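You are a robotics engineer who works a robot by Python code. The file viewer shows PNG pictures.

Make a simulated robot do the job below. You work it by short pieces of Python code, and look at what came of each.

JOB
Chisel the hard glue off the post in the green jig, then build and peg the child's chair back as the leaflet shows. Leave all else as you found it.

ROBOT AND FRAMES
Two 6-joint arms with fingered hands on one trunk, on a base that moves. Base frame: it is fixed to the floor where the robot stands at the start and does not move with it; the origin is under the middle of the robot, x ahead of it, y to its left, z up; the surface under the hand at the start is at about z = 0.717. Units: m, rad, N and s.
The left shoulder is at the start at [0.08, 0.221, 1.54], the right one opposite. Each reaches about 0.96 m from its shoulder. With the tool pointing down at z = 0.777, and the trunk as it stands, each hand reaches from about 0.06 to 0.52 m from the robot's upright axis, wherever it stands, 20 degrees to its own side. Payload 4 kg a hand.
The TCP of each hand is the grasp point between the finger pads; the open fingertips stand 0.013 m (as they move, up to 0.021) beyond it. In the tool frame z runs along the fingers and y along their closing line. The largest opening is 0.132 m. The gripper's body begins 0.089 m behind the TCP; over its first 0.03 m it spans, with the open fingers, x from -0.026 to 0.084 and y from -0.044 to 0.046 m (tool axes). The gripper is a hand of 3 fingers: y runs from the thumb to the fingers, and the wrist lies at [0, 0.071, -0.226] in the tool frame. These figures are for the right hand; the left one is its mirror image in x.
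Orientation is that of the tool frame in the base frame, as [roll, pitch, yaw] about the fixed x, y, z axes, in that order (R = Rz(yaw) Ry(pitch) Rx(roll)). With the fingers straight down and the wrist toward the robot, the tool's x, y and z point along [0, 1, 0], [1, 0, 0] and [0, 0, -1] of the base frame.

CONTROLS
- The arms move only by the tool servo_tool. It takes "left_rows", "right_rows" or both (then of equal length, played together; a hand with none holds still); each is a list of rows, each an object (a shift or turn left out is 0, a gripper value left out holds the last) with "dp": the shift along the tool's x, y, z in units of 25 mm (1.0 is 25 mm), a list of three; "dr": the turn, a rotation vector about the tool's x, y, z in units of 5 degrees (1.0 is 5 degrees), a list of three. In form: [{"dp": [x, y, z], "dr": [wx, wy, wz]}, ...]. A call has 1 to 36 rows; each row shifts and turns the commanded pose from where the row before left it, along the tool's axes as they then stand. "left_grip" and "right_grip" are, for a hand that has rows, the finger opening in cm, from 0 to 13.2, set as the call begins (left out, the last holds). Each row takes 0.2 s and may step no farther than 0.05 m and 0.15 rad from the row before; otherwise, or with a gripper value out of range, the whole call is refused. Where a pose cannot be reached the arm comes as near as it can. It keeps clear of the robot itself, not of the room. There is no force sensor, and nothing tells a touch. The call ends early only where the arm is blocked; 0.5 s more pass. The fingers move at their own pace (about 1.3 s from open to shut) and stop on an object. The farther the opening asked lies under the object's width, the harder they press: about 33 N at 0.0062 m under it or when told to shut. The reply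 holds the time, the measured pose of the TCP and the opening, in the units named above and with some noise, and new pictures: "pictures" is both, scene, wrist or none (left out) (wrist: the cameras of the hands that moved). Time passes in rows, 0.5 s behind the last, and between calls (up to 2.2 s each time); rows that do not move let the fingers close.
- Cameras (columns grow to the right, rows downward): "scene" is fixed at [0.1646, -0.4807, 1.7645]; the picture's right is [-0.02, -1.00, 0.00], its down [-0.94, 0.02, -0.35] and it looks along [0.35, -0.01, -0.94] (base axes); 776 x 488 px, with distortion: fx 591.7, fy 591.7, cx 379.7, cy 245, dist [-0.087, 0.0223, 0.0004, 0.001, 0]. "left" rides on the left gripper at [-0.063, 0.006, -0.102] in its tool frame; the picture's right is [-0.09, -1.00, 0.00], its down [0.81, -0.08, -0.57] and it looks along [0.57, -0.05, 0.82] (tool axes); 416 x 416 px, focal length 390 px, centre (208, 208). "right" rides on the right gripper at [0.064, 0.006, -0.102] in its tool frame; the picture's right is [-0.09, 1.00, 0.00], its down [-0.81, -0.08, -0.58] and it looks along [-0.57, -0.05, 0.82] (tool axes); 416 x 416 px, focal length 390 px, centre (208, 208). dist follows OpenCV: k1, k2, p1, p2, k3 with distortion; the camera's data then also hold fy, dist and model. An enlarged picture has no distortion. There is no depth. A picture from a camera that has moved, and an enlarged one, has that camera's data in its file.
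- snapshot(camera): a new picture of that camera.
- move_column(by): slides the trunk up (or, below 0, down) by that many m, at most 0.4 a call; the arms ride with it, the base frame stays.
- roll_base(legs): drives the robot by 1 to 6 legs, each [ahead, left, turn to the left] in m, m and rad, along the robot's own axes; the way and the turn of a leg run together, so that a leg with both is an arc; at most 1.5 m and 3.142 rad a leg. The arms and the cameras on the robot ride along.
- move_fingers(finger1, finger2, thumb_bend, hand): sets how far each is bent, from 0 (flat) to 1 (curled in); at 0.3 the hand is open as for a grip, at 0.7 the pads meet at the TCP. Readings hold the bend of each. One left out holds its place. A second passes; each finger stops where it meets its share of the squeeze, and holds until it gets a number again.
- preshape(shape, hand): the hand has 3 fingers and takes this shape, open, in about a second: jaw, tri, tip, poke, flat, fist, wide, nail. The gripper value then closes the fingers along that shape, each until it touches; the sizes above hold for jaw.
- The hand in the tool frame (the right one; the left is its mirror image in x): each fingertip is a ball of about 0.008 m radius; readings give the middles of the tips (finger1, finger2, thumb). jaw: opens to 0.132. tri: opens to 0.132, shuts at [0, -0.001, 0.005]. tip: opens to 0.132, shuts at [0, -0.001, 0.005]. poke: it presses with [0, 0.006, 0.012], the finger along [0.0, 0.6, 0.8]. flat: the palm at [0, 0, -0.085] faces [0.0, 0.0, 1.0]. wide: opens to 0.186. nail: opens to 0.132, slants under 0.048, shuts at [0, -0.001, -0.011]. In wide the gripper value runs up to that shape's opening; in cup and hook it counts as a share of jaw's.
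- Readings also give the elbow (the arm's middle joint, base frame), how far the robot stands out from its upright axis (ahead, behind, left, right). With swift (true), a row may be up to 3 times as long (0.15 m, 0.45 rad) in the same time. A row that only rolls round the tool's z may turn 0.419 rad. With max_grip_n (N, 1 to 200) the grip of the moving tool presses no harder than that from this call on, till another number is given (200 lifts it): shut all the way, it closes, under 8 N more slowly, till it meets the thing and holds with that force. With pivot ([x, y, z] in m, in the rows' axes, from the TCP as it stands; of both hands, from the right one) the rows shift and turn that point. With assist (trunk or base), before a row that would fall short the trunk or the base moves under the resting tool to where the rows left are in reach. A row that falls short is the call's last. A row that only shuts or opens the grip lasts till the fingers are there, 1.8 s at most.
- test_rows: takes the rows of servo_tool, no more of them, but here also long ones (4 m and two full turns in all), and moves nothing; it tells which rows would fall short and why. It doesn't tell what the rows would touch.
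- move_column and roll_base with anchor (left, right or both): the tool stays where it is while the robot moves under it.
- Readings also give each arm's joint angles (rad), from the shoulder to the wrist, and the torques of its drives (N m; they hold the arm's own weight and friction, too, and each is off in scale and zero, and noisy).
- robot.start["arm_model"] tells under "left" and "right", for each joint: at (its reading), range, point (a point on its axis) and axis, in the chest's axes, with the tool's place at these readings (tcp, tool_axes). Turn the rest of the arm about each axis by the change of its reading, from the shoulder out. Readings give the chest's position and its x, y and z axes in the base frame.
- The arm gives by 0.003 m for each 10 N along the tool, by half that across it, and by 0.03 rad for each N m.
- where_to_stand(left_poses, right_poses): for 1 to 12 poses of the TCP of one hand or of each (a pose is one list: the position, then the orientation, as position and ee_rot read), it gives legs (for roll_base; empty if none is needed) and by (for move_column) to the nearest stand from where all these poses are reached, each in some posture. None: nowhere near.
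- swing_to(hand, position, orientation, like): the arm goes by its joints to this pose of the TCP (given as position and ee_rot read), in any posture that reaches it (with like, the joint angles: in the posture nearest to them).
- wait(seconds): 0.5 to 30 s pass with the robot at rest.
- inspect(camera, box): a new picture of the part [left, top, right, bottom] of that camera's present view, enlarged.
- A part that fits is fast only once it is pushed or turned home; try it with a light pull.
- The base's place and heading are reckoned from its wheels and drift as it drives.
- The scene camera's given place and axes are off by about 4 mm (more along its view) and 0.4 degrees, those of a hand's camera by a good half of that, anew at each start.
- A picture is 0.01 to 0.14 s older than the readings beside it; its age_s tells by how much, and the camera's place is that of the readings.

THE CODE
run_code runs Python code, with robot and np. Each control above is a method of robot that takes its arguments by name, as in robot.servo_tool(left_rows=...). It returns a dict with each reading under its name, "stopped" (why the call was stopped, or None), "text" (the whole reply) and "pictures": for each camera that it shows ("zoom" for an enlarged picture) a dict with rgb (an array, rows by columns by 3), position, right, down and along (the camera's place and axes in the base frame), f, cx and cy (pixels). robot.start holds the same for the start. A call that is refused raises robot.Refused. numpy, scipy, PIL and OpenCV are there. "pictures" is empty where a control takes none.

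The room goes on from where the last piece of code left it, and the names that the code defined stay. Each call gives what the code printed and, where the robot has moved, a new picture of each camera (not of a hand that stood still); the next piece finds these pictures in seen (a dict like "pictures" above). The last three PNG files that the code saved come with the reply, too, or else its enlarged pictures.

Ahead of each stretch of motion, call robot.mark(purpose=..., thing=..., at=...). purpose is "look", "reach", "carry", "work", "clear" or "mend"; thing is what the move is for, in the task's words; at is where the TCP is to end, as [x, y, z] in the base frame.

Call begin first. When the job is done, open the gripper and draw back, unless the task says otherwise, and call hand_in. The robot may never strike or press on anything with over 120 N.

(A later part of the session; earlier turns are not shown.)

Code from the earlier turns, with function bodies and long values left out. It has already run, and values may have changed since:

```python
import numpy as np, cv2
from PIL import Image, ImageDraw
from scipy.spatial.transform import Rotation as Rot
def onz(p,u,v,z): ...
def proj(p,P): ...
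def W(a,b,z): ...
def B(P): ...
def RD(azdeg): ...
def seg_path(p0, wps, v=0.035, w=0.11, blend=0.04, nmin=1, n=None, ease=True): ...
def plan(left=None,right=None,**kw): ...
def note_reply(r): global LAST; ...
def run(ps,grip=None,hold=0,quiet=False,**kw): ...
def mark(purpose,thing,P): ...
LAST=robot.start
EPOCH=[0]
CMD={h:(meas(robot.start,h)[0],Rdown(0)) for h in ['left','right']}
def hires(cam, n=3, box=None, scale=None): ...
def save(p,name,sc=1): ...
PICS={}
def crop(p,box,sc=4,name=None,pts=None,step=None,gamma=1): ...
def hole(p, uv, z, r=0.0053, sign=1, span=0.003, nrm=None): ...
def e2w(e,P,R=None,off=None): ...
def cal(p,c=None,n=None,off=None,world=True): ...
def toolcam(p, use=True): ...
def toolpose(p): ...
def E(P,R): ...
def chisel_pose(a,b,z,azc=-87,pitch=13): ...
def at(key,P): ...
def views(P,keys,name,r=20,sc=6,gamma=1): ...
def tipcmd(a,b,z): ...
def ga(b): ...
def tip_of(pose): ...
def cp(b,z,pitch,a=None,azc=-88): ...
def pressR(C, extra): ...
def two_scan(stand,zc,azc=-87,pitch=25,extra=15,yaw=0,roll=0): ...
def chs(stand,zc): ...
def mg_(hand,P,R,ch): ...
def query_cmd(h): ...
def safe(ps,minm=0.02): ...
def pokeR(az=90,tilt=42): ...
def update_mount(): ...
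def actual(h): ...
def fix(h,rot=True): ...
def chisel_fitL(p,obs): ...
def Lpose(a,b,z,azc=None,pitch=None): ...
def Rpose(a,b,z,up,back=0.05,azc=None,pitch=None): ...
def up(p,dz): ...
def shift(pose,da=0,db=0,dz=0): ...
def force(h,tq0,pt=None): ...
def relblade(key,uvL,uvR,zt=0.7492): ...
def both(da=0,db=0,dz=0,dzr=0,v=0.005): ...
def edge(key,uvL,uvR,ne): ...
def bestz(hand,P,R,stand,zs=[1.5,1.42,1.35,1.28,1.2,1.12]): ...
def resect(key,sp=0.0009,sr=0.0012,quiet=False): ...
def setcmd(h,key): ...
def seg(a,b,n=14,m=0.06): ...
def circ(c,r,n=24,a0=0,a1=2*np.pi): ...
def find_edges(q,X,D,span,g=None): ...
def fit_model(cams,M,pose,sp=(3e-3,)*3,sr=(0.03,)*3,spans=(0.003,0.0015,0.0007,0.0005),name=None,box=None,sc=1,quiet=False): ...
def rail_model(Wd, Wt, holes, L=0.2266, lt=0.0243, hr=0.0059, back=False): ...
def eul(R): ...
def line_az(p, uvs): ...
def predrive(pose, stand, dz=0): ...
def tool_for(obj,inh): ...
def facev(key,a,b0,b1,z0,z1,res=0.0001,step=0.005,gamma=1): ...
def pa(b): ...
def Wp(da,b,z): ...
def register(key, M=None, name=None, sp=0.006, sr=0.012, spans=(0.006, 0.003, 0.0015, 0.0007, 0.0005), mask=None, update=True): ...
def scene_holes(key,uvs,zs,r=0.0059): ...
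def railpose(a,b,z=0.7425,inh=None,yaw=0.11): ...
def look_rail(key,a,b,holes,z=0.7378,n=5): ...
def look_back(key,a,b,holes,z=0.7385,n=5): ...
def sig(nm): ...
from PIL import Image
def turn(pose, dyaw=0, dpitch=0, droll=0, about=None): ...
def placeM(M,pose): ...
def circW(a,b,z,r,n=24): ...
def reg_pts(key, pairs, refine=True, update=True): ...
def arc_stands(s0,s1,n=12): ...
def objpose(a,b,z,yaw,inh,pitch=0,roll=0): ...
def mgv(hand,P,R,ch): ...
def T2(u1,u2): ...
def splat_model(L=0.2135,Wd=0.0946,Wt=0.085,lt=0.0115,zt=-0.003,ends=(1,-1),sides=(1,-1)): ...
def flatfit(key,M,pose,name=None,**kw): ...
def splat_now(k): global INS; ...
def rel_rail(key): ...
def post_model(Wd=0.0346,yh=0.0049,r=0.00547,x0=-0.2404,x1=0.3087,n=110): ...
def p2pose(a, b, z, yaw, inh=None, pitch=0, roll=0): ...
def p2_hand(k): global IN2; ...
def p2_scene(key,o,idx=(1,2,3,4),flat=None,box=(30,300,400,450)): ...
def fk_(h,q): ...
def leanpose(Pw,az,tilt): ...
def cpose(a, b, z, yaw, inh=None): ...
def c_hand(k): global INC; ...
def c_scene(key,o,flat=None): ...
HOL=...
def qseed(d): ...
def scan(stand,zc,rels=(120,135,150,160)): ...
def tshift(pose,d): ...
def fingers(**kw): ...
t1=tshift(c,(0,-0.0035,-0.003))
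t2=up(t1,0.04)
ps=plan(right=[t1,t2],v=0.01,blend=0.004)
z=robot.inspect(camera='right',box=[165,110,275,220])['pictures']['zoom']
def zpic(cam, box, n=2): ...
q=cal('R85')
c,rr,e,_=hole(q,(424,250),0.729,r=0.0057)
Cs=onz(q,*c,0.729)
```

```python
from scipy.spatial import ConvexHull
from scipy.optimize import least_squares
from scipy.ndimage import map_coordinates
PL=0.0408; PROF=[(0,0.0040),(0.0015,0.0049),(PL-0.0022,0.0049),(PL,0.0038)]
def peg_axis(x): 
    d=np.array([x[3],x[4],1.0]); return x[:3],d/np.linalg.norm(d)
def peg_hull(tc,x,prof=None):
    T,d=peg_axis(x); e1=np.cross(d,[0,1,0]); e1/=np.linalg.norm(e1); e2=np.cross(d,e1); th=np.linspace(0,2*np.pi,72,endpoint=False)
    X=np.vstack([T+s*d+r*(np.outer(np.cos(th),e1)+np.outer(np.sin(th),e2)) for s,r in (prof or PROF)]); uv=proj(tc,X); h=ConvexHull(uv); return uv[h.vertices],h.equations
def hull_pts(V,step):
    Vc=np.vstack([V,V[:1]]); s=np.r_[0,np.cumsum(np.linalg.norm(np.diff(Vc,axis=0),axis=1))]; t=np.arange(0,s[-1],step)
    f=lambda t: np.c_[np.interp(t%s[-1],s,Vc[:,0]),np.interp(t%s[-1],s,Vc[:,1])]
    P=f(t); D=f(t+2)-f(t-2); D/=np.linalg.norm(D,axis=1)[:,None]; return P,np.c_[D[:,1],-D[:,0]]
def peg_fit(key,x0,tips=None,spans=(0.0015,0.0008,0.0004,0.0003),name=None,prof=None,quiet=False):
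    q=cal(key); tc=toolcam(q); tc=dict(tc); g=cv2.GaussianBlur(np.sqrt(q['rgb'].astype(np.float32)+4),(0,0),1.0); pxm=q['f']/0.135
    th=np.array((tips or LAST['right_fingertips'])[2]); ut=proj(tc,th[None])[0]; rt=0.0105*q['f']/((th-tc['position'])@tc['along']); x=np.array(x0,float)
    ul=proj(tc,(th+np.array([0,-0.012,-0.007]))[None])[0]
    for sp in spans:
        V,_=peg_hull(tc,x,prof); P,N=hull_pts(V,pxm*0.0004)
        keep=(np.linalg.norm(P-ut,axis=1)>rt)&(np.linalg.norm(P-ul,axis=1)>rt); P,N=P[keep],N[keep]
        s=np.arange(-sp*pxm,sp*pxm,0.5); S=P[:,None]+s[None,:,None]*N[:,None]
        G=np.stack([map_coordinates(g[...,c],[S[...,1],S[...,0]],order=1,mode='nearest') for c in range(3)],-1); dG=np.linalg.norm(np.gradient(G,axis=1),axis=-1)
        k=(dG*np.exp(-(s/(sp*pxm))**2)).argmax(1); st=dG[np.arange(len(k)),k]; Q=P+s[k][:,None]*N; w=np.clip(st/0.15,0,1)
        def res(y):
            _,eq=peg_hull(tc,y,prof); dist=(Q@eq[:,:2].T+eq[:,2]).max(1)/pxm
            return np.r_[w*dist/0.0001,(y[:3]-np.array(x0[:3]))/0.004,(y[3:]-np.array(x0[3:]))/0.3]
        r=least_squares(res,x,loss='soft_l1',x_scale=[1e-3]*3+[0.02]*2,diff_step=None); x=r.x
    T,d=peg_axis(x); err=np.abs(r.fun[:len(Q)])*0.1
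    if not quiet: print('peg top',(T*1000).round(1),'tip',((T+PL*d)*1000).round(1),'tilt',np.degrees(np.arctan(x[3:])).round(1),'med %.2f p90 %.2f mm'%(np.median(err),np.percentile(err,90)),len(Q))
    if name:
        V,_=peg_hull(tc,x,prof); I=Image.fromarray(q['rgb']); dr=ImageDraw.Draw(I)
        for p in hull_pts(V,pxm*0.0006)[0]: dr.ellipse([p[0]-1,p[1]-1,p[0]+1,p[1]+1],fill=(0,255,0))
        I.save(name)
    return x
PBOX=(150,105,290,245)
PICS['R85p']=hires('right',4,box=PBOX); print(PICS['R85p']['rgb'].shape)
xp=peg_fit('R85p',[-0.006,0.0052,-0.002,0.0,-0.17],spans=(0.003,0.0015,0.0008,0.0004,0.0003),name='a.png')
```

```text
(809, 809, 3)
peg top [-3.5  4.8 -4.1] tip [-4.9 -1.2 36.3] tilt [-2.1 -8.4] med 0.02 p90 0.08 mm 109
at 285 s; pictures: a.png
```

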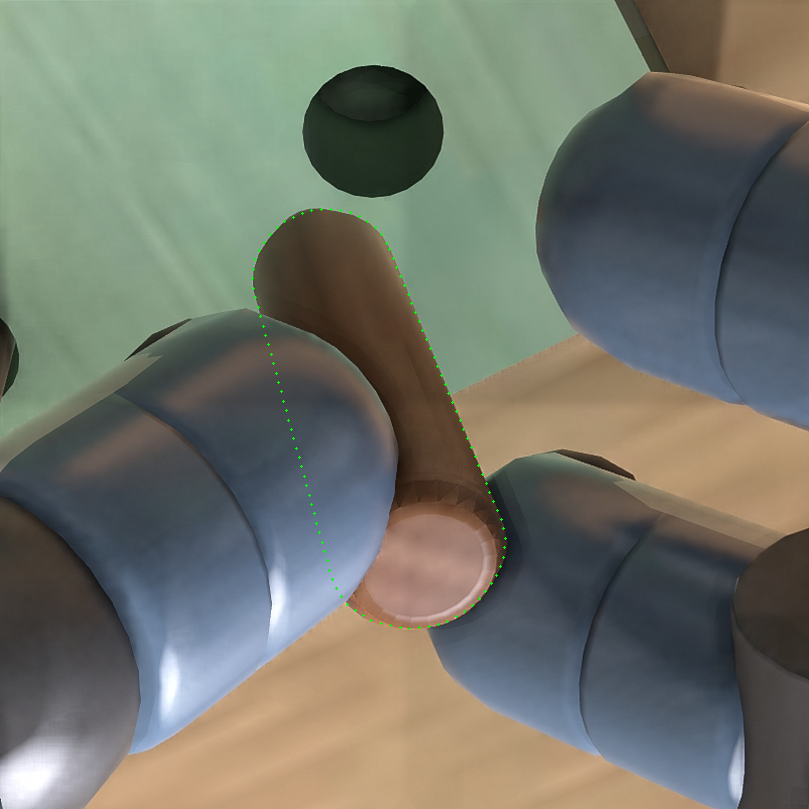

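```python
PR=0.00495; PROF=[(0,0.00405),(0.0015,PR),(PL-0.0022,PR),(PL,0.00385)]
xp=peg_fit('R85p',xp,spans=(0.0004,0.0003))
def rot_to(a,b):
    v=np.cross(a,b); s=np.linalg.norm(v); return Rot.from_rotvec(v/s*np.arctan2(s,a@b)).as_matrix() if s>1e-9 else np.eye(3)
def pegpose(x,a,b,ztip,az):
    # tool pose (present frame) that stands the held peg upright with its tip at a,b,ztip
    T,d=peg_axis(x); R=RD(az)@rot_to(d,np.array([0,0,1.0])); return E(W(a,b,ztip)-R@(T+PL*d),R)
setcmd('right','R85p')
hov=pegpose(xp,*HOL['1a'],0.7585,152)
c=CMD['right']
ps=plan(right=[pegpose(xp,0.535,-0.69,0.78,74),pegpose(xp,0.615,-0.15,0.782,145),hov],v=0.045,w=0.13,blend=0.06); safe(ps); run(ps)
def peg_look(k,hn,x0,name='a.png'):
    key='P'+k; PICS[key]=hires('right',4,box=(130,70,290,245)); x=peg_fit(key,x0,name=name); tp=toolpose(key); T,d=peg_axis(x); tip=B(tp[0]+tp[1]@(T+PL*d)); dw=B(tp[1]@d)
    print('tip',tip,'lean',np.degrees(np.arctan(dw[:2]/-dw[2])).round(1),LAST['right_fingertips'][1:]); return x,tip,dw
xp,tip,dw=peg_look('86','1a',xp)
```

```text
peg top [-4.   4.8 -3.3] tip [-5.3 -1.2 37.1] tilt [-1.9 -8.5] med 0.02 p90 0.08 mm 109
right rows 17 err 0.0000 margin (0.39, 4, 9) dq 0.10 elbow z 0.98 q [-0.14  0.37  1.37 -0.46 -1.44 -2.21]
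right B [ 0.6209 -0.1011  0.7985] az 151.6 err mm [ 1.3 -3.3  3. ] deg [ 0.32 -0.15 -0.2 ] w 0.0127 q [-0.14  0.36  1.4  -0.46 -1.45 -2.21]
t 290.1 stopped None chest z 1.3433 base [-0.0369, -0.1189, 0.088]
peg top [-4.3  4.7 -3.2] tip [-5.5 -1.5 37.1] tilt [-1.7 -8.8] med 0.01 p90 0.07 mm 109
tip [ 0.6318 -0.0996  0.7609] lean [0.4 0.1] [[-0.0121, 0.0121, 0.0048], [0.0006, -0.0049, 0.0024]]
at 290 s; pictures: scene, right, a.png
```

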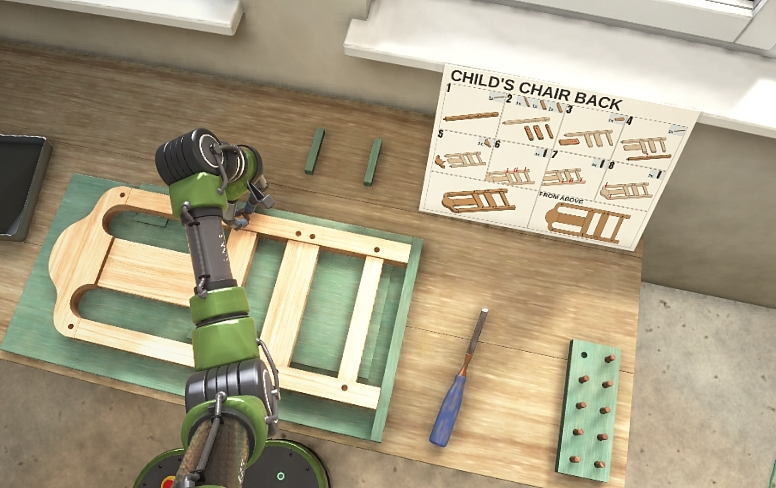

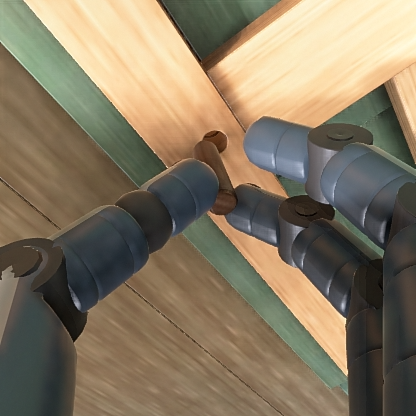

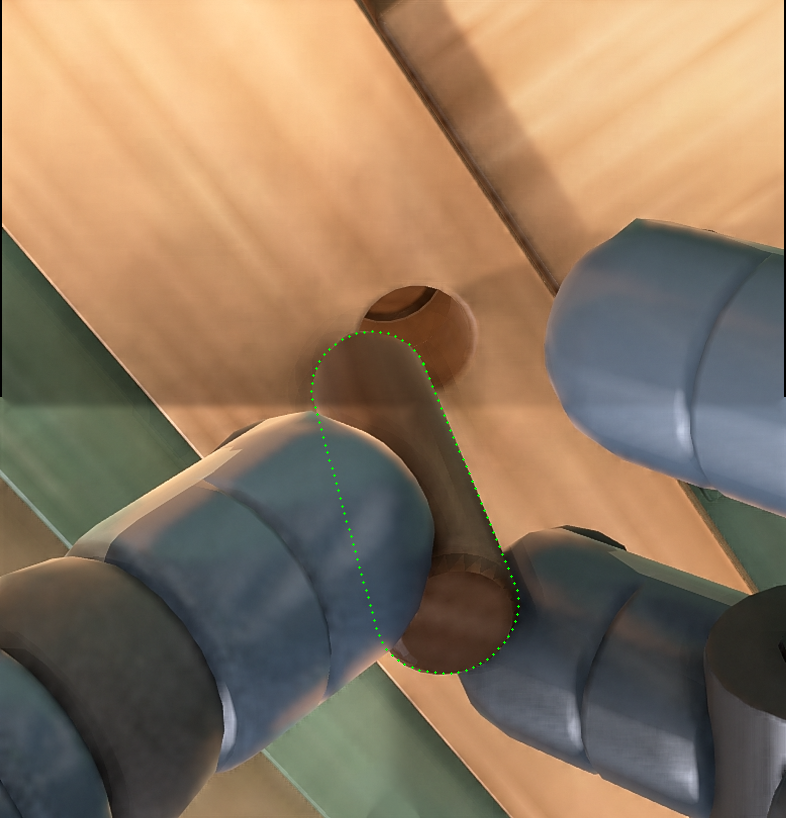

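```python
def hole_in(key,ab,x=None,z=0.7495,r=0.00545,name=None,search=0.006):
    q=cal(key); tc=toolcam(q); g=cv2.GaussianBlur(np.sqrt(q['rgb'].astype(np.float32)+4).mean(2),(0,0),1.2); pxm=q['f']/0.16
    eq=peg_hull(tc,x)[1] if x is not None else None
    th=np.linspace(0,2*np.pi,72,endpoint=False); D=np.c_[np.cos(th),np.sin(th),0*th]
    tips=np.array(LAST['right_fingertips']); ut=proj(tc,tips); rt=0.0102*q['f']/((tips-tc['position'])@tc['along'])
    def vis(uv):
        m=np.ones(len(uv),bool)
        if eq is not None: m&=(uv@eq[:,:2].T+eq[:,2]).max(1)>0.0007*pxm
        for u_,r_ in zip(ut,rt): m&=np.linalg.norm(uv-u_,axis=1)>r_
        return m
    sm=lambda X: map_coordinates(g,proj(q,X).T[::-1],order=1,mode='nearest')
    C0=W(*ab,z); bs=(-1e9,None)
    for da in np.arange(-search,search+1e-9,0.0005):
        for db in np.arange(-search,search+1e-9,0.0005):
            C=C0+W(da,db,0); m=vis(proj(q,C+r*D))&vis(proj(q,C+(r-0.0006)*D)); sc=np.clip(sm(C+(r+0.0006)*D)-sm(C+(r-0.0006)*D),-2,2)[m].sum()
            if sc>bs[0]: bs=(sc,C)
    C=bs[1]
    for sp in (0.0009,0.0005):
        m=vis(proj(q,C+r*D)); rs=r+np.arange(-sp,sp,0.00004); G=np.array([sm(C+rr*D[m]) for rr in rs]); dG=np.gradient(G,axis=0); k=dG.argmax(0); X=C+rs[k][:,None]*D[m]
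        f=least_squares(lambda c:(np.linalg.norm(X[:,:2]-c,axis=1)-r)/0.0001,C[:2],loss='soft_l1',x_scale=1e-3); C=np.r_[f.x,z]
    if name:
        I=Image.open(name); dr=ImageDraw.Draw(I)
        for p in proj(q,C+r*D)[::2]: dr.ellipse([p[0]-1,p[1]-1,p[0]+1,p[1]+1],fill=(0,255,255))
        I.save(name)
    print('hole',B(C),'n',m.sum(),'res %.2f'%(np.median(np.abs(f.fun))*0.1)); return B(C)
hc=hole_in('P86',HOL['1a'],xp,name='a.png'); print('offset mm',((hc-tip)*1000).round(1))
```

```text
hole [ 0.6278 -0.0945  0.7495] n 44 res 0.03
offset mm [ -4.    5.1 -11.4]
at 290 s; pictures: a.png
```

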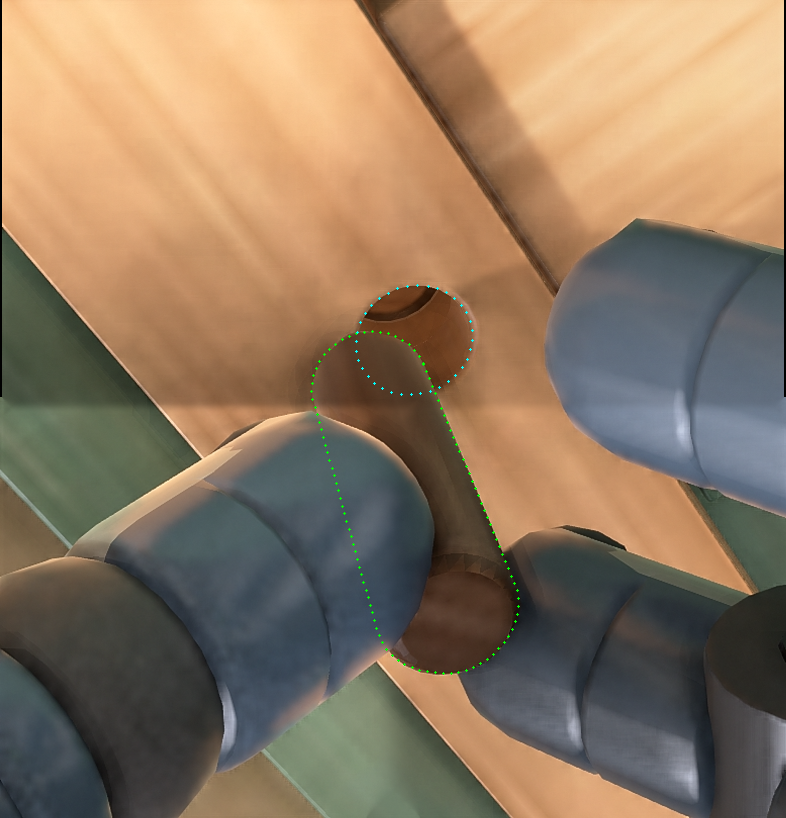

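```python
d=hc-tip
t=shift(CMD['right'],d[0],d[1],0.7535-tip[2])
ps=plan(right=[t],v=0.004); safe(ps); run(ps)
xp,tip,dw=peg_look('87','1a',xp)
hc=hole_in('P87',hc[:2],xp,name='a.png',search=0.003); print('offset mm',((hc-tip)*1000).round(1))
```

```text
right rows 4 err 0.0000 margin (0.57, 4, 0) dq 0.03 elbow z 1.01 q [-0.16  0.36  1.36 -0.47 -1.43 -2.19]
right B [ 0.6152 -0.0958  0.7912] az 151.6 err mm [-0.5 -3.1  3.1] deg [ 0.14 -0.12 -0.14] w 0.0127 q [-0.15  0.35  1.4  -0.46 -1.44 -2.19]
t 291.3 stopped None chest z 1.3433 base [-0.0368, -0.1189, 0.088]
peg top [-4.1  4.7 -3.4] tip [-5.4 -1.5 36.9] tilt [-1.8 -8.8] med 0.02 p90 0.07 mm 109
tip [ 0.6265 -0.0945  0.7556] lean [0.4 0. ] [[-0.0121, 0.0121, 0.0048], [0.0006, -0.0049, 0.0024]]
hole [ 0.6277 -0.0959  0.7495] n 40 res 0.09
offset mm [ 1.2 -1.4 -6.1]
at 291 s; pictures: scene, right, a.png
```

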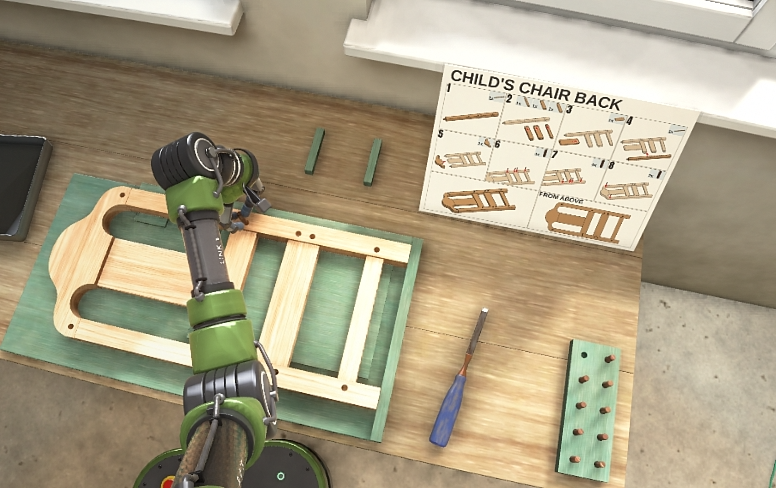

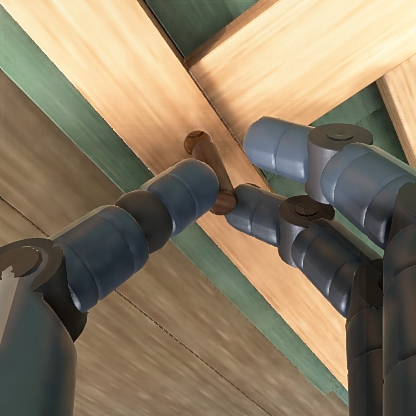

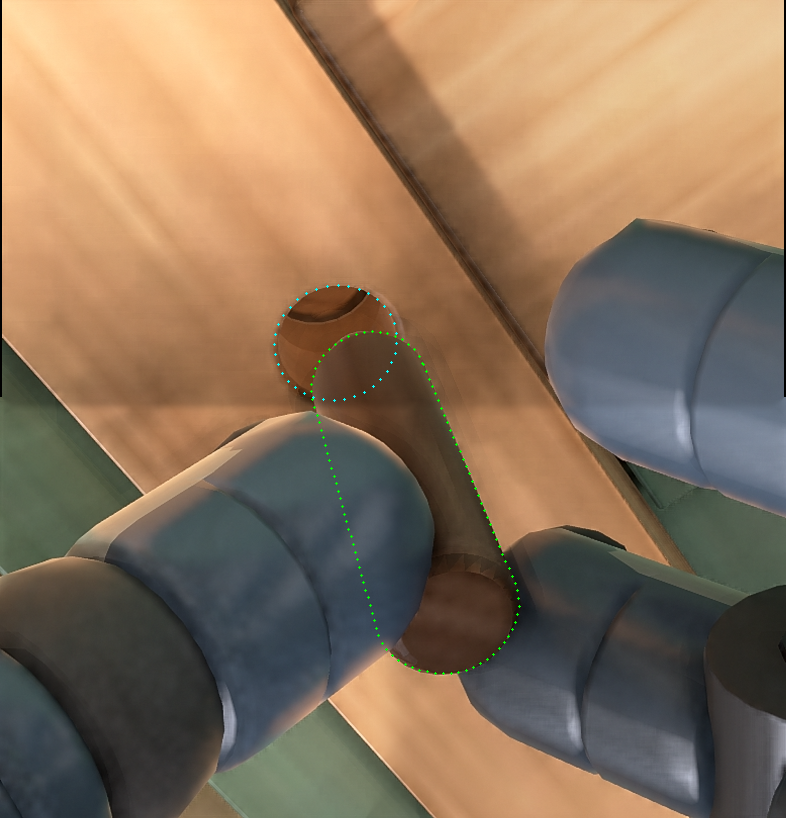

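```python
d=hc-tip; c=CMD['right']; tq0=np.array(LAST['right_joint torques'])
t1=shift(c,d[0],d[1],-0.002); t2=shift(t1,0,0,-0.011)
mark('work','peg',shift(t2,0,0,-0.015)[0])
ps={'right':seg_path(c,[t1],n=2)+seg_path(t1,[t2],n=4)}; safe(ps); run(ps); print(force('right',tq0))
PICS['P88']=hires('right',4,box=(130,70,290,245)); save(PICS['P88'],'a.png'); print(B(toolpose('P88')[0]),LAST['right_fingertips'][1:])
```

```text
right rows 6 err 0.0000 margin (0.58, 4, 0) dq 0.03 elbow z 1.01 q [-0.15  0.36  1.33 -0.47 -1.4  -2.17]
right B [ 0.6169 -0.0958  0.7779] az 151.6 err mm [ 0.1 -1.7  2.8] deg [ 0.14 -0.12 -0.14] w 0.0127 q [-0.15  0.35  1.35 -0.47 -1.41 -2.18]
t 292.8 stopped None chest z 1.3433 base [-0.0368, -0.1189, 0.088]
(array([-0.4,  0.1,  1. ]), array([ 0.28, -0.36, -0.19,  0.08,  0.08, -0.02]))
[ 0.6286 -0.1005  0.7778] [[-0.0121, 0.0121, 0.0048], [0.0006, -0.0049, 0.0024]]
at 293 s; pictures: scene, right, a.png
```

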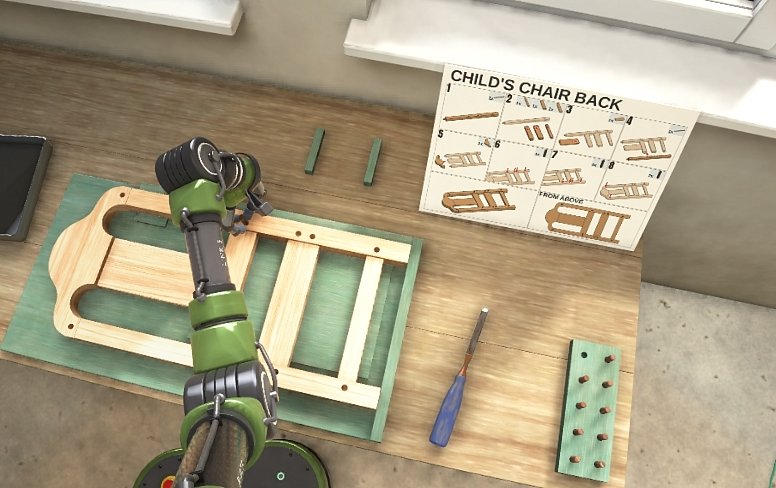

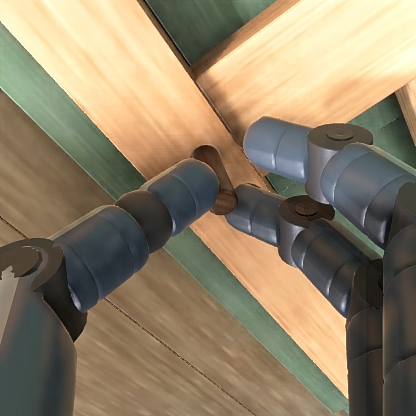

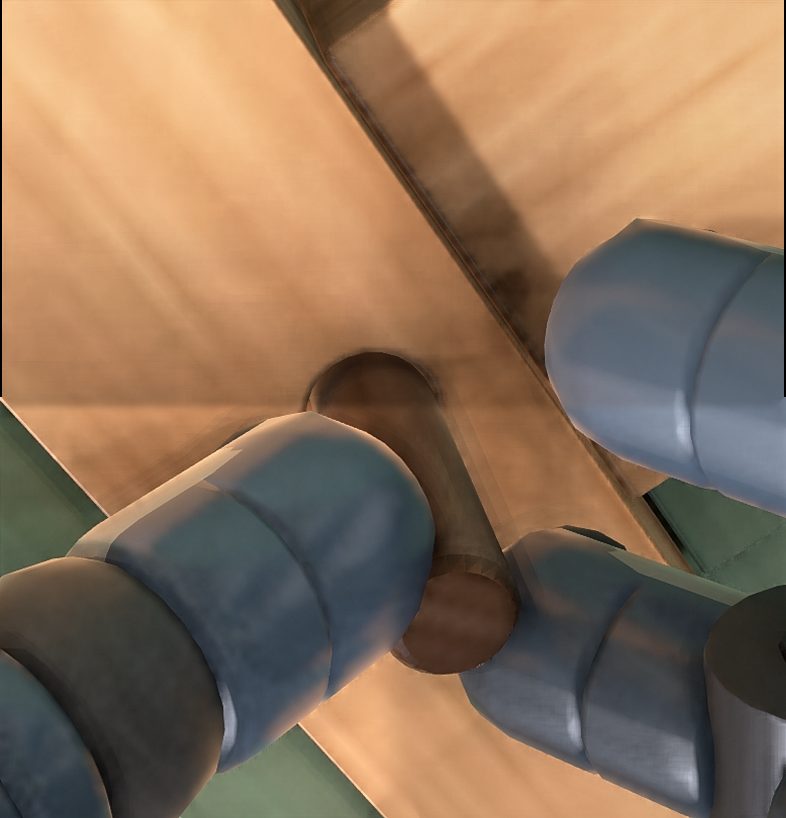

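```python
t=shift(CMD['right'],0,0,-0.0145)
ps=plan(right=[t],v=0.005); safe(ps); run(ps); print(force('right',tq0))
PICS['P89']=hires('right',4,box=(130,70,290,245)); save(PICS['P89'],'a.png'); print(B(toolpose('P89')[0]),LAST['right_fingertips'][1:])
```

```text
right rows 5 err 0.0000 margin (0.62, 4, 0) dq 0.03 elbow z 1.01 q [-0.15  0.36  1.28 -0.47 -1.36 -2.15]
right B [ 0.6191 -0.0963  0.7665] az 151.5 err mm [ 2.2 -2.2  5.9] deg [ 0.39 -0.25 -0.25] w 0.0123 q [-0.15  0.35  1.31 -0.47 -1.37 -2.16]
t 294.1 stopped None chest z 1.3441 base [-0.0369, -0.1189, 0.088]
(array([-1.4, -0.4,  5.9]), array([ 0.74, -2.45, -1.39,  0.49,  0.18,  0.16]))
[ 0.6296 -0.1016  0.7648] [[-0.0121, 0.0121, 0.0048], [-0.0003, -0.0043, 0.0016]]
at 294 s; pictures: scene, right, a.png
```

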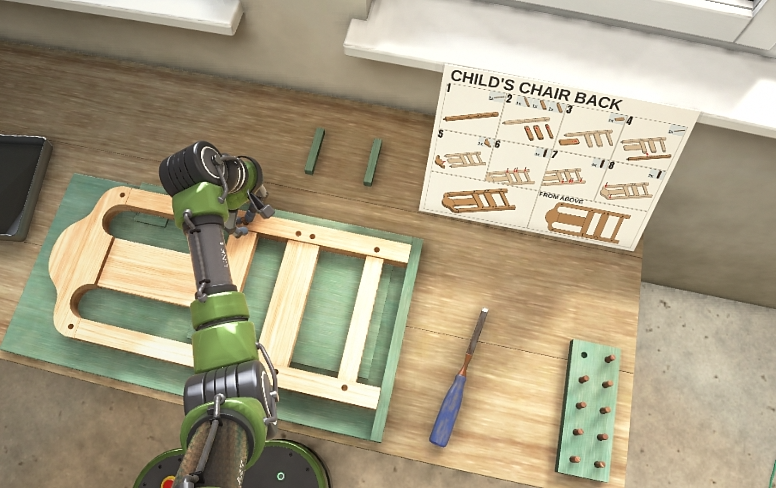

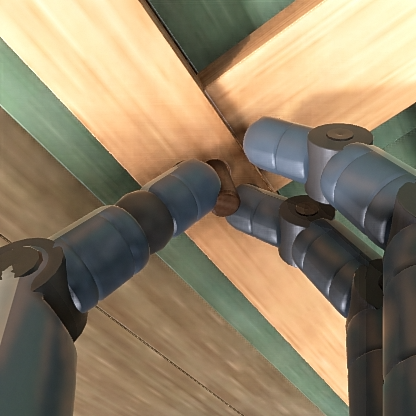

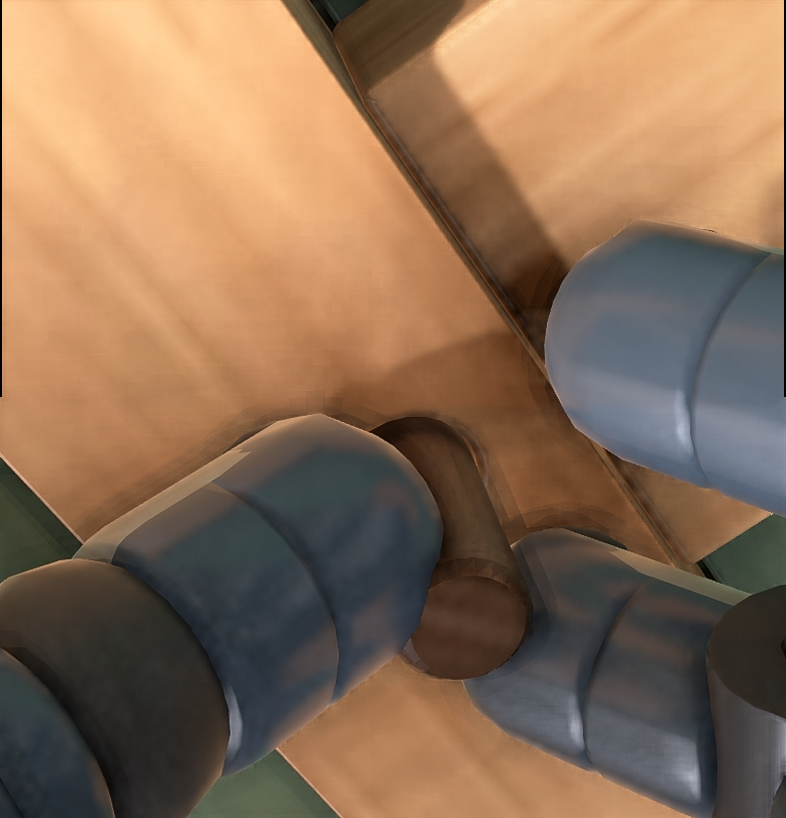

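```python
c=shift(CMD['right'],0,0,0.002); tp=toolpose('P89')
THB=np.array([0.0003,-0.0210,0.0038])
Rv=E(tp[0],RD(152))[1]
def thumb_over(ab,zball,az,off=(0,0)):
    R=RD(az); return E(W(ab[0]+off[0],ab[1]+off[1],zball)-R@THB,R)
# offset of the command against the camera's frame, unloaded, from the last free picture
P88=toolpose('P88')[0]; cmd88=e2w(EPOCH[0],*shift(CMD['right'],0,0,0.0145))[0]; dcm=B(cmd88-P88); print(dcm)
hc=np.array([0.6277,-0.0955]); ov=thumb_over(hc,0.769+0.008+0.006+dcm[2],152,dcm[:2])
ps={'right':[c,c]+seg_path(c,[up(c,0.02),up(ov,0.002),ov],v=0.012,blend=0.008)}; safe(ps); print([B(p[0]).round(4).tolist() for p in ps['right']])
mark('work','peg',up(ov,-0.015)[0])
run(ps,grip={'right':2.4}); tq0=np.array(LAST['right_joint torques'])
PICS['P90']=hires('right',4,box=(100,90,290,245)); save(PICS['P90'],'a.png'); tp=toolpose('P90'); print(B(tp[0]+tp[1]@THB),LAST['right_fingertips'])
PICS['S90']=hires('scene',6,box=(215,195,275,245)); save(PICS['S90'],'b.png')
```

```text
[-0.0015  0.0008 -0.0027]
right rows 8 err 0.0000 margin (0.6, 4, 4) dq 0.05 elbow z 0.99 q [-0.25  0.27  1.46 -0.61 -1.38 -2.07]
[[0.6169, -0.0941, 0.7626], [0.6169, -0.0941, 0.7626], [0.6169, -0.0941, 0.7672], [0.6168, -0.0941, 0.7756], [0.6137, -0.0917, 0.7825], [0.6062, -0.0858, 0.7845], [0.5997, -0.0806, 0.7857], [0.5976, -0.079, 0.7841]]
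right B [ 0.5999 -0.0809  0.7873] az 151.7 err mm [ 2.3 -1.9  3.2] deg [ 0.23  0.18 -0.12] w 0.0247 q [-0.25  0.26  1.48 -0.6  -1.4  -2.08]
t 296.0 stopped None chest z 1.3441 base [-0.0369, -0.1189, 0.088]
[ 0.6287 -0.096   0.7841] [[0.0123, 0.0195, 0.0047], [-0.0119, 0.0198, 0.0052], [0.0003, -0.0213, 0.0034]]
at 296 s; pictures: scene, right, a.png, b.png
```

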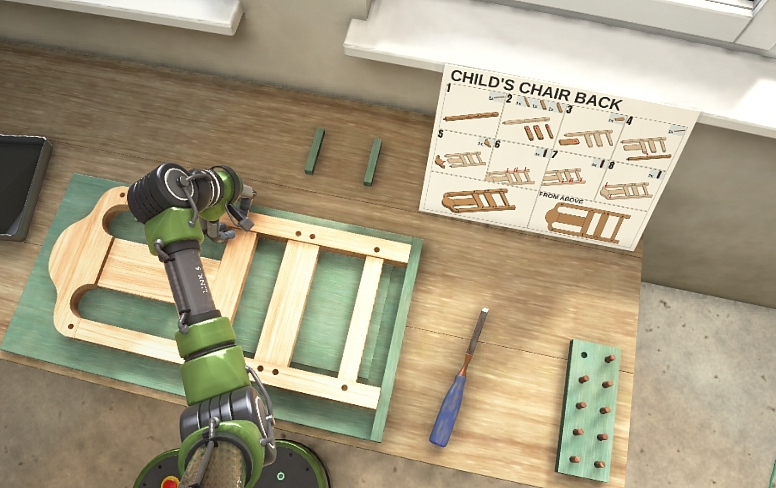

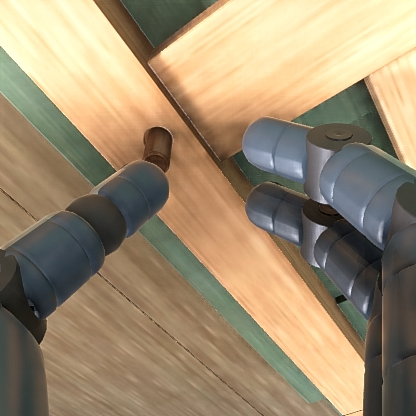

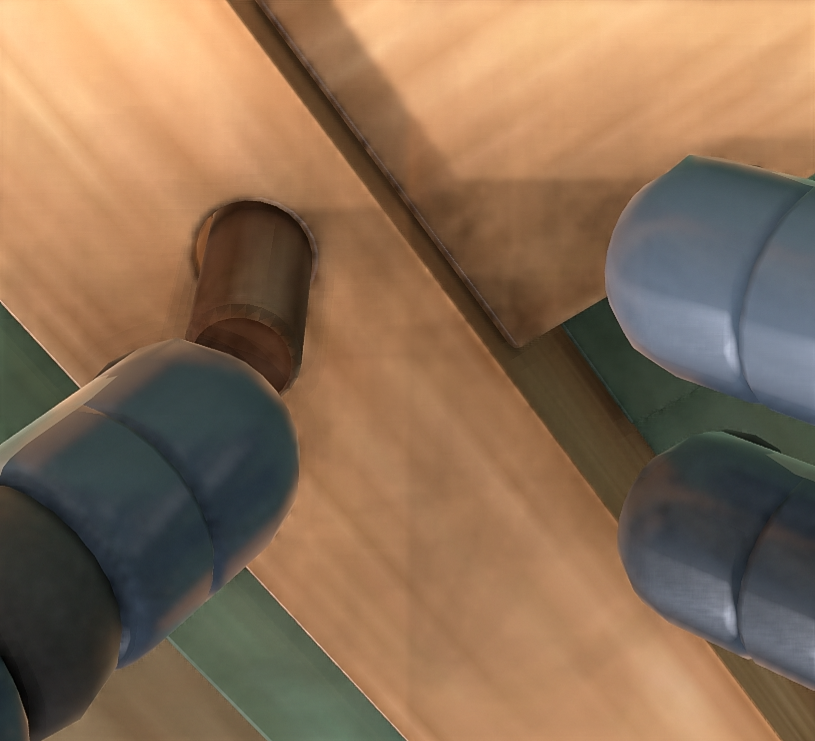

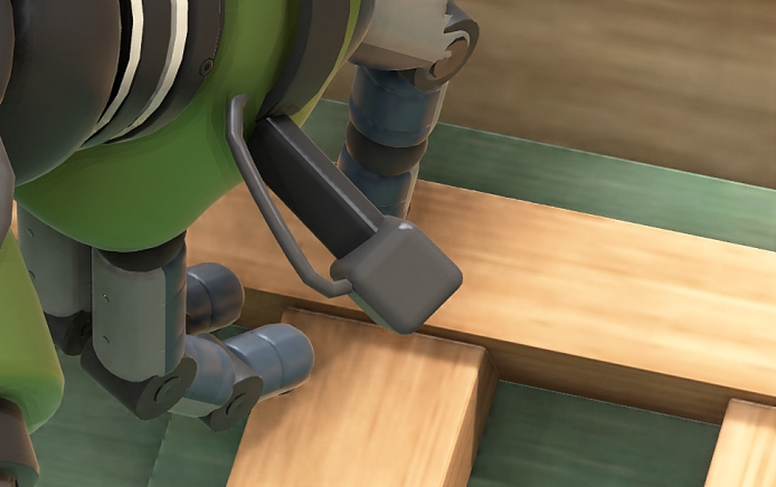

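```python
def seat_fit(key,ab,z0,name=None,zs=0.7495):
    # a peg standing upright in its hole: fits its place (a,b) and the height of its top
    q=cal(key); g=cv2.GaussianBlur(np.sqrt(q['rgb'].astype(np.float32)+4),(0,0),1.0)
    return None
q=cal('P90'); tp=toolpose('P90')
hc90=hole_in('P90',(0.6277,-0.0955),None,name='a.png',search=0.005)
cam=B(q['position']); u=(cam[:2]-hc90[:2]); u/=np.linalg.norm(u)
for h in (0.016,0.018,0.020): print(h,proj(q,W(*(hc90[:2]+u*PR),0.7495+h-0.0015)[None]).round(1))
print('thumb - hole',(B(tp[0]+tp[1]@THB)-hc90)*1000, proj(q,(tp[0]+tp[1]@THB)[None]), proj(q,W(*hc90[:2],0.784)[None]))
```

```text
hole [ 0.6271 -0.0949  0.7495] n 72 res 0.19
0.016 [[246.5 277.2]]
0.018 [[244.  287.8]]
0.02 [[241.5 298.6]]
thumb - hole [ 1.6373 -1.1726 34.5997] [[179.3344 450.5804]] [[206.1238 450.6749]]
at 296 s; pictures: a.png
```

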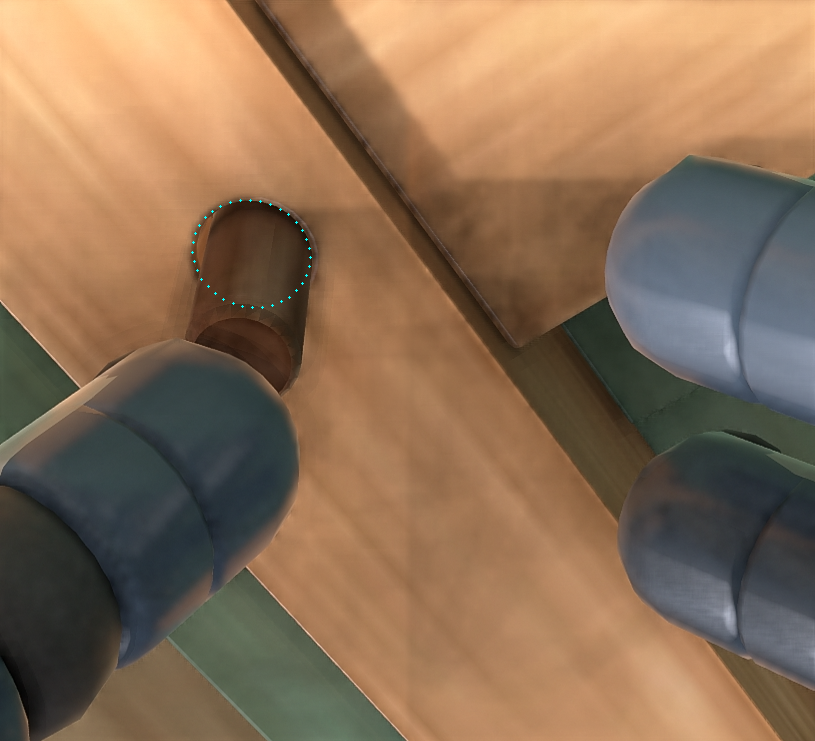

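```python
def thumb_z():
    P,R=actual('right'); X=B(P+R@np.array(LAST['right_fingertips'][2])); return X
for i,dz in enumerate((0.012,0.005)):
    t=shift(tshift(CMD['right'],(0,0.0015 if i==0 else 0,0)),0,0,-dz)
    ps=plan(right=[t],v=0.004); safe(ps); run(ps,quiet=True); F=force('right',tq0); print(F,thumb_z(),LAST['right_fingertips'][2],LAST['right_position'][2])
    if F[0][2]>25: break
PICS['P91']=hires('right',4,box=(100,90,290,245)); save(PICS['P91'],'a.png')
```

```text
right rows 5 err 0.0000 margin (0.63, 4, 0) dq 0.03 elbow z 0.99 q [-0.25  0.26  1.43 -0.61 -1.35 -2.05]
(array([ 0.7, -2.4, 11.6]), array([-1.28, -5.02, -4.58,  1.29, -0.29,  0.16])) [ 0.6287 -0.0959  0.7779] [0.0003, -0.0213, 0.0034] 0.7814
right rows 2 err 0.0000 margin (0.66, 4, 0) dq 0.04 elbow z 0.99 q [-0.25  0.27  1.41 -0.61 -1.34 -2.04]
(array([ 0.1, -1.9, 14.4]), array([-0.52, -6.12, -5.46,  1.57, -0.33,  0.07])) [ 0.6308 -0.0962  0.7722] [0.0001, -0.0215, 0.005] 0.777
at 298 s; pictures: scene, right, a.png
```

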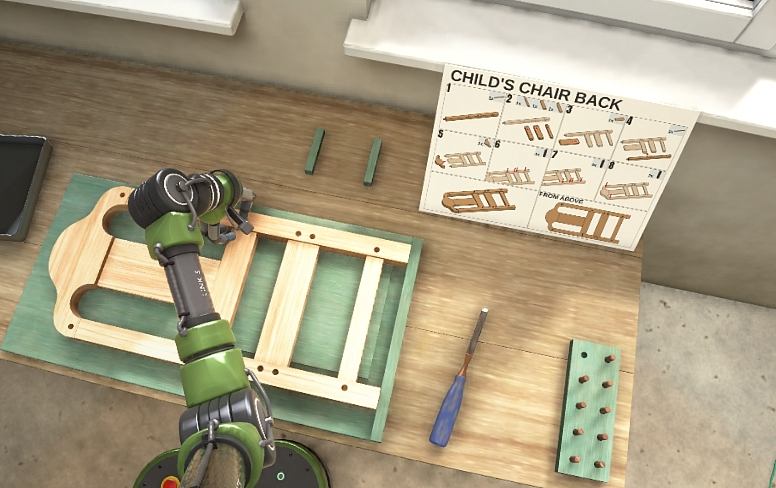

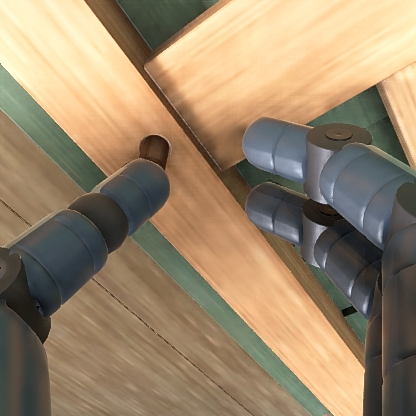

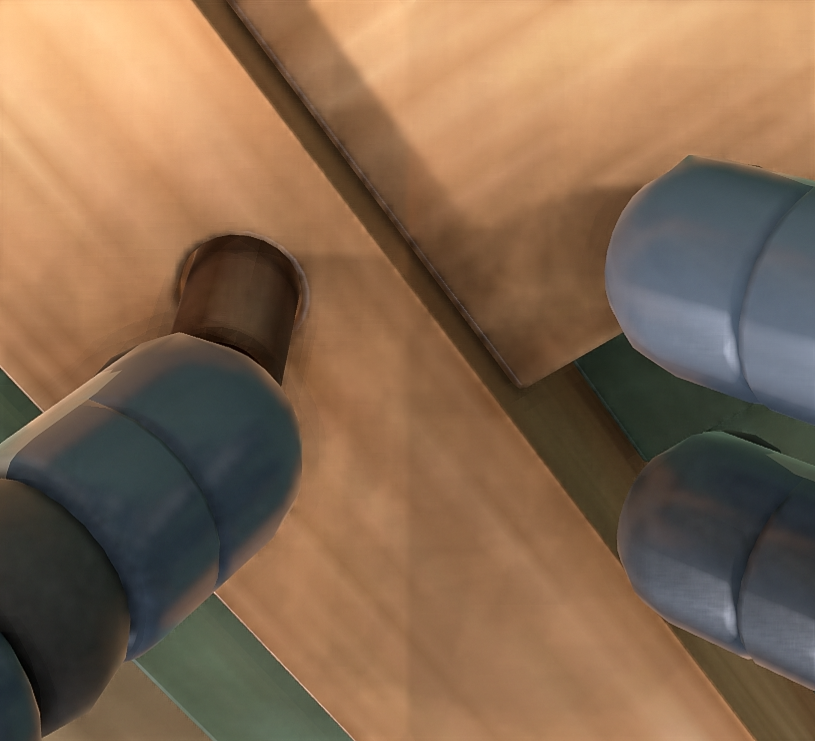

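```python
def press_more(steps,fmax=26):
    for dz in steps:
        t=shift(CMD['right'],0,0,-dz)
        ps=plan(right=[t],v=0.004); run(ps,quiet=True); F=force('right',tq0); print(F[0],thumb_z(),LAST['right_fingertips'][2],LAST['right_position'][2])
        if F[0][2]>fmax: break
press_more((0.006,0.005,0.005))
PICS['P92']=hires('right',4,box=(100,90,290,245)); save(PICS['P92'],'a.png')
```

```text
[ 0.6 -1.9 22.3] [ 0.6303 -0.0947  0.7727] [-0.0003, -0.0216, 0.0036] 0.7751
[ 1.6 -4.9 31.5] [ 0.63   -0.0943  0.7726] [0.0, -0.02, 0.0038] 0.7763
at 301 s; pictures: scene, a.png
```

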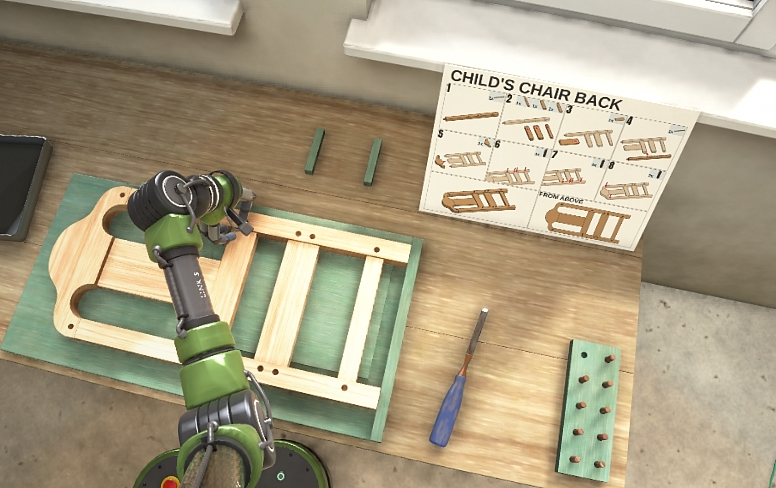

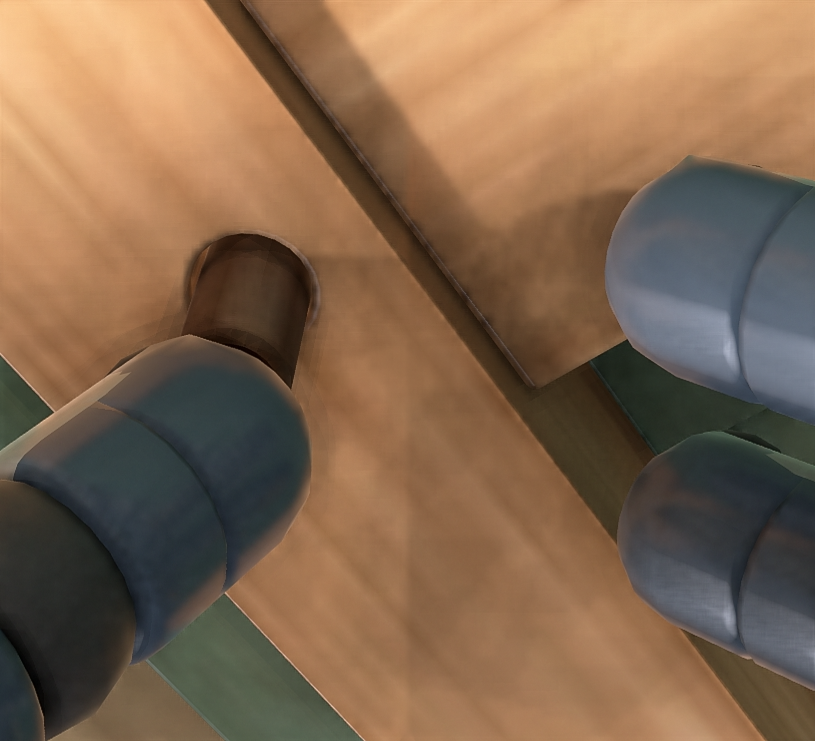

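```python
q=cal('L65'); c,rr,e,_=hole(q,(481,128),0.7503,r=0.00547); C=onz(q,*c,0.7503); print(B(C),rr,B(q['position']))
I=crop(PICS['L65'],(400,50,560,210),sc=6,gamma=0.6); dr=ImageDraw.Draw(I); th=np.linspace(0,2*np.pi,90)
for d,r_,col in [(0.0,0.0053,'red'),(0.0105,0.0053,'red'),(0.0205,0.0059,'blue'),(0.022,0.005,'yellow'),(0.025,0.005,'cyan'),(0.028,0.005,'white'),(0.031,0.005,'magenta')]:
    for p in (proj(q,C+np.c_[r_*np.cos(th),r_*np.sin(th),-d+0*th])-[400,50])*6: dr.ellipse([p[0]-1.5,p[1]-1.5,p[0]+1.5,p[1]+1.5],fill=col)
I.save('a.png')
q=cal('P92'); hc92=hole_in('P92',(0.628,-0.0945),None,search=0.004); cam=B(q['position']); u=(cam[:2]-hc92[:2]); u/=np.linalg.norm(u)
print(proj(q,W(*(hc92[:2]+u*0.00545),0.7495)[None]))
for h in (0.014,0.016,0.018): print(h,proj(q,W(*(hc92[:2]+u*PR),0.7495+h-0.0015)[None]).round(1))
p=hires('scene',6,box=(432,178,525,222)); save(p,'b.png',1.8)
crop(PICS['R79'],(0,530,270,730),sc=5).save('c.png')
```

```text
[ 0.3757 -0.0988  0.7503] 0.005437983225088771 [ 0.3654 -0.0694  0.836 ]
hole [ 0.6279 -0.0952  0.7495] n 57 res 0.18
[[264.9613 236.3459]]
0.014 [[243.4 310.2]]
0.016 [[239.9 322.2]]
0.018 [[236.3 334.6]]
at 301 s; pictures: a.png, b.png, c.png
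```

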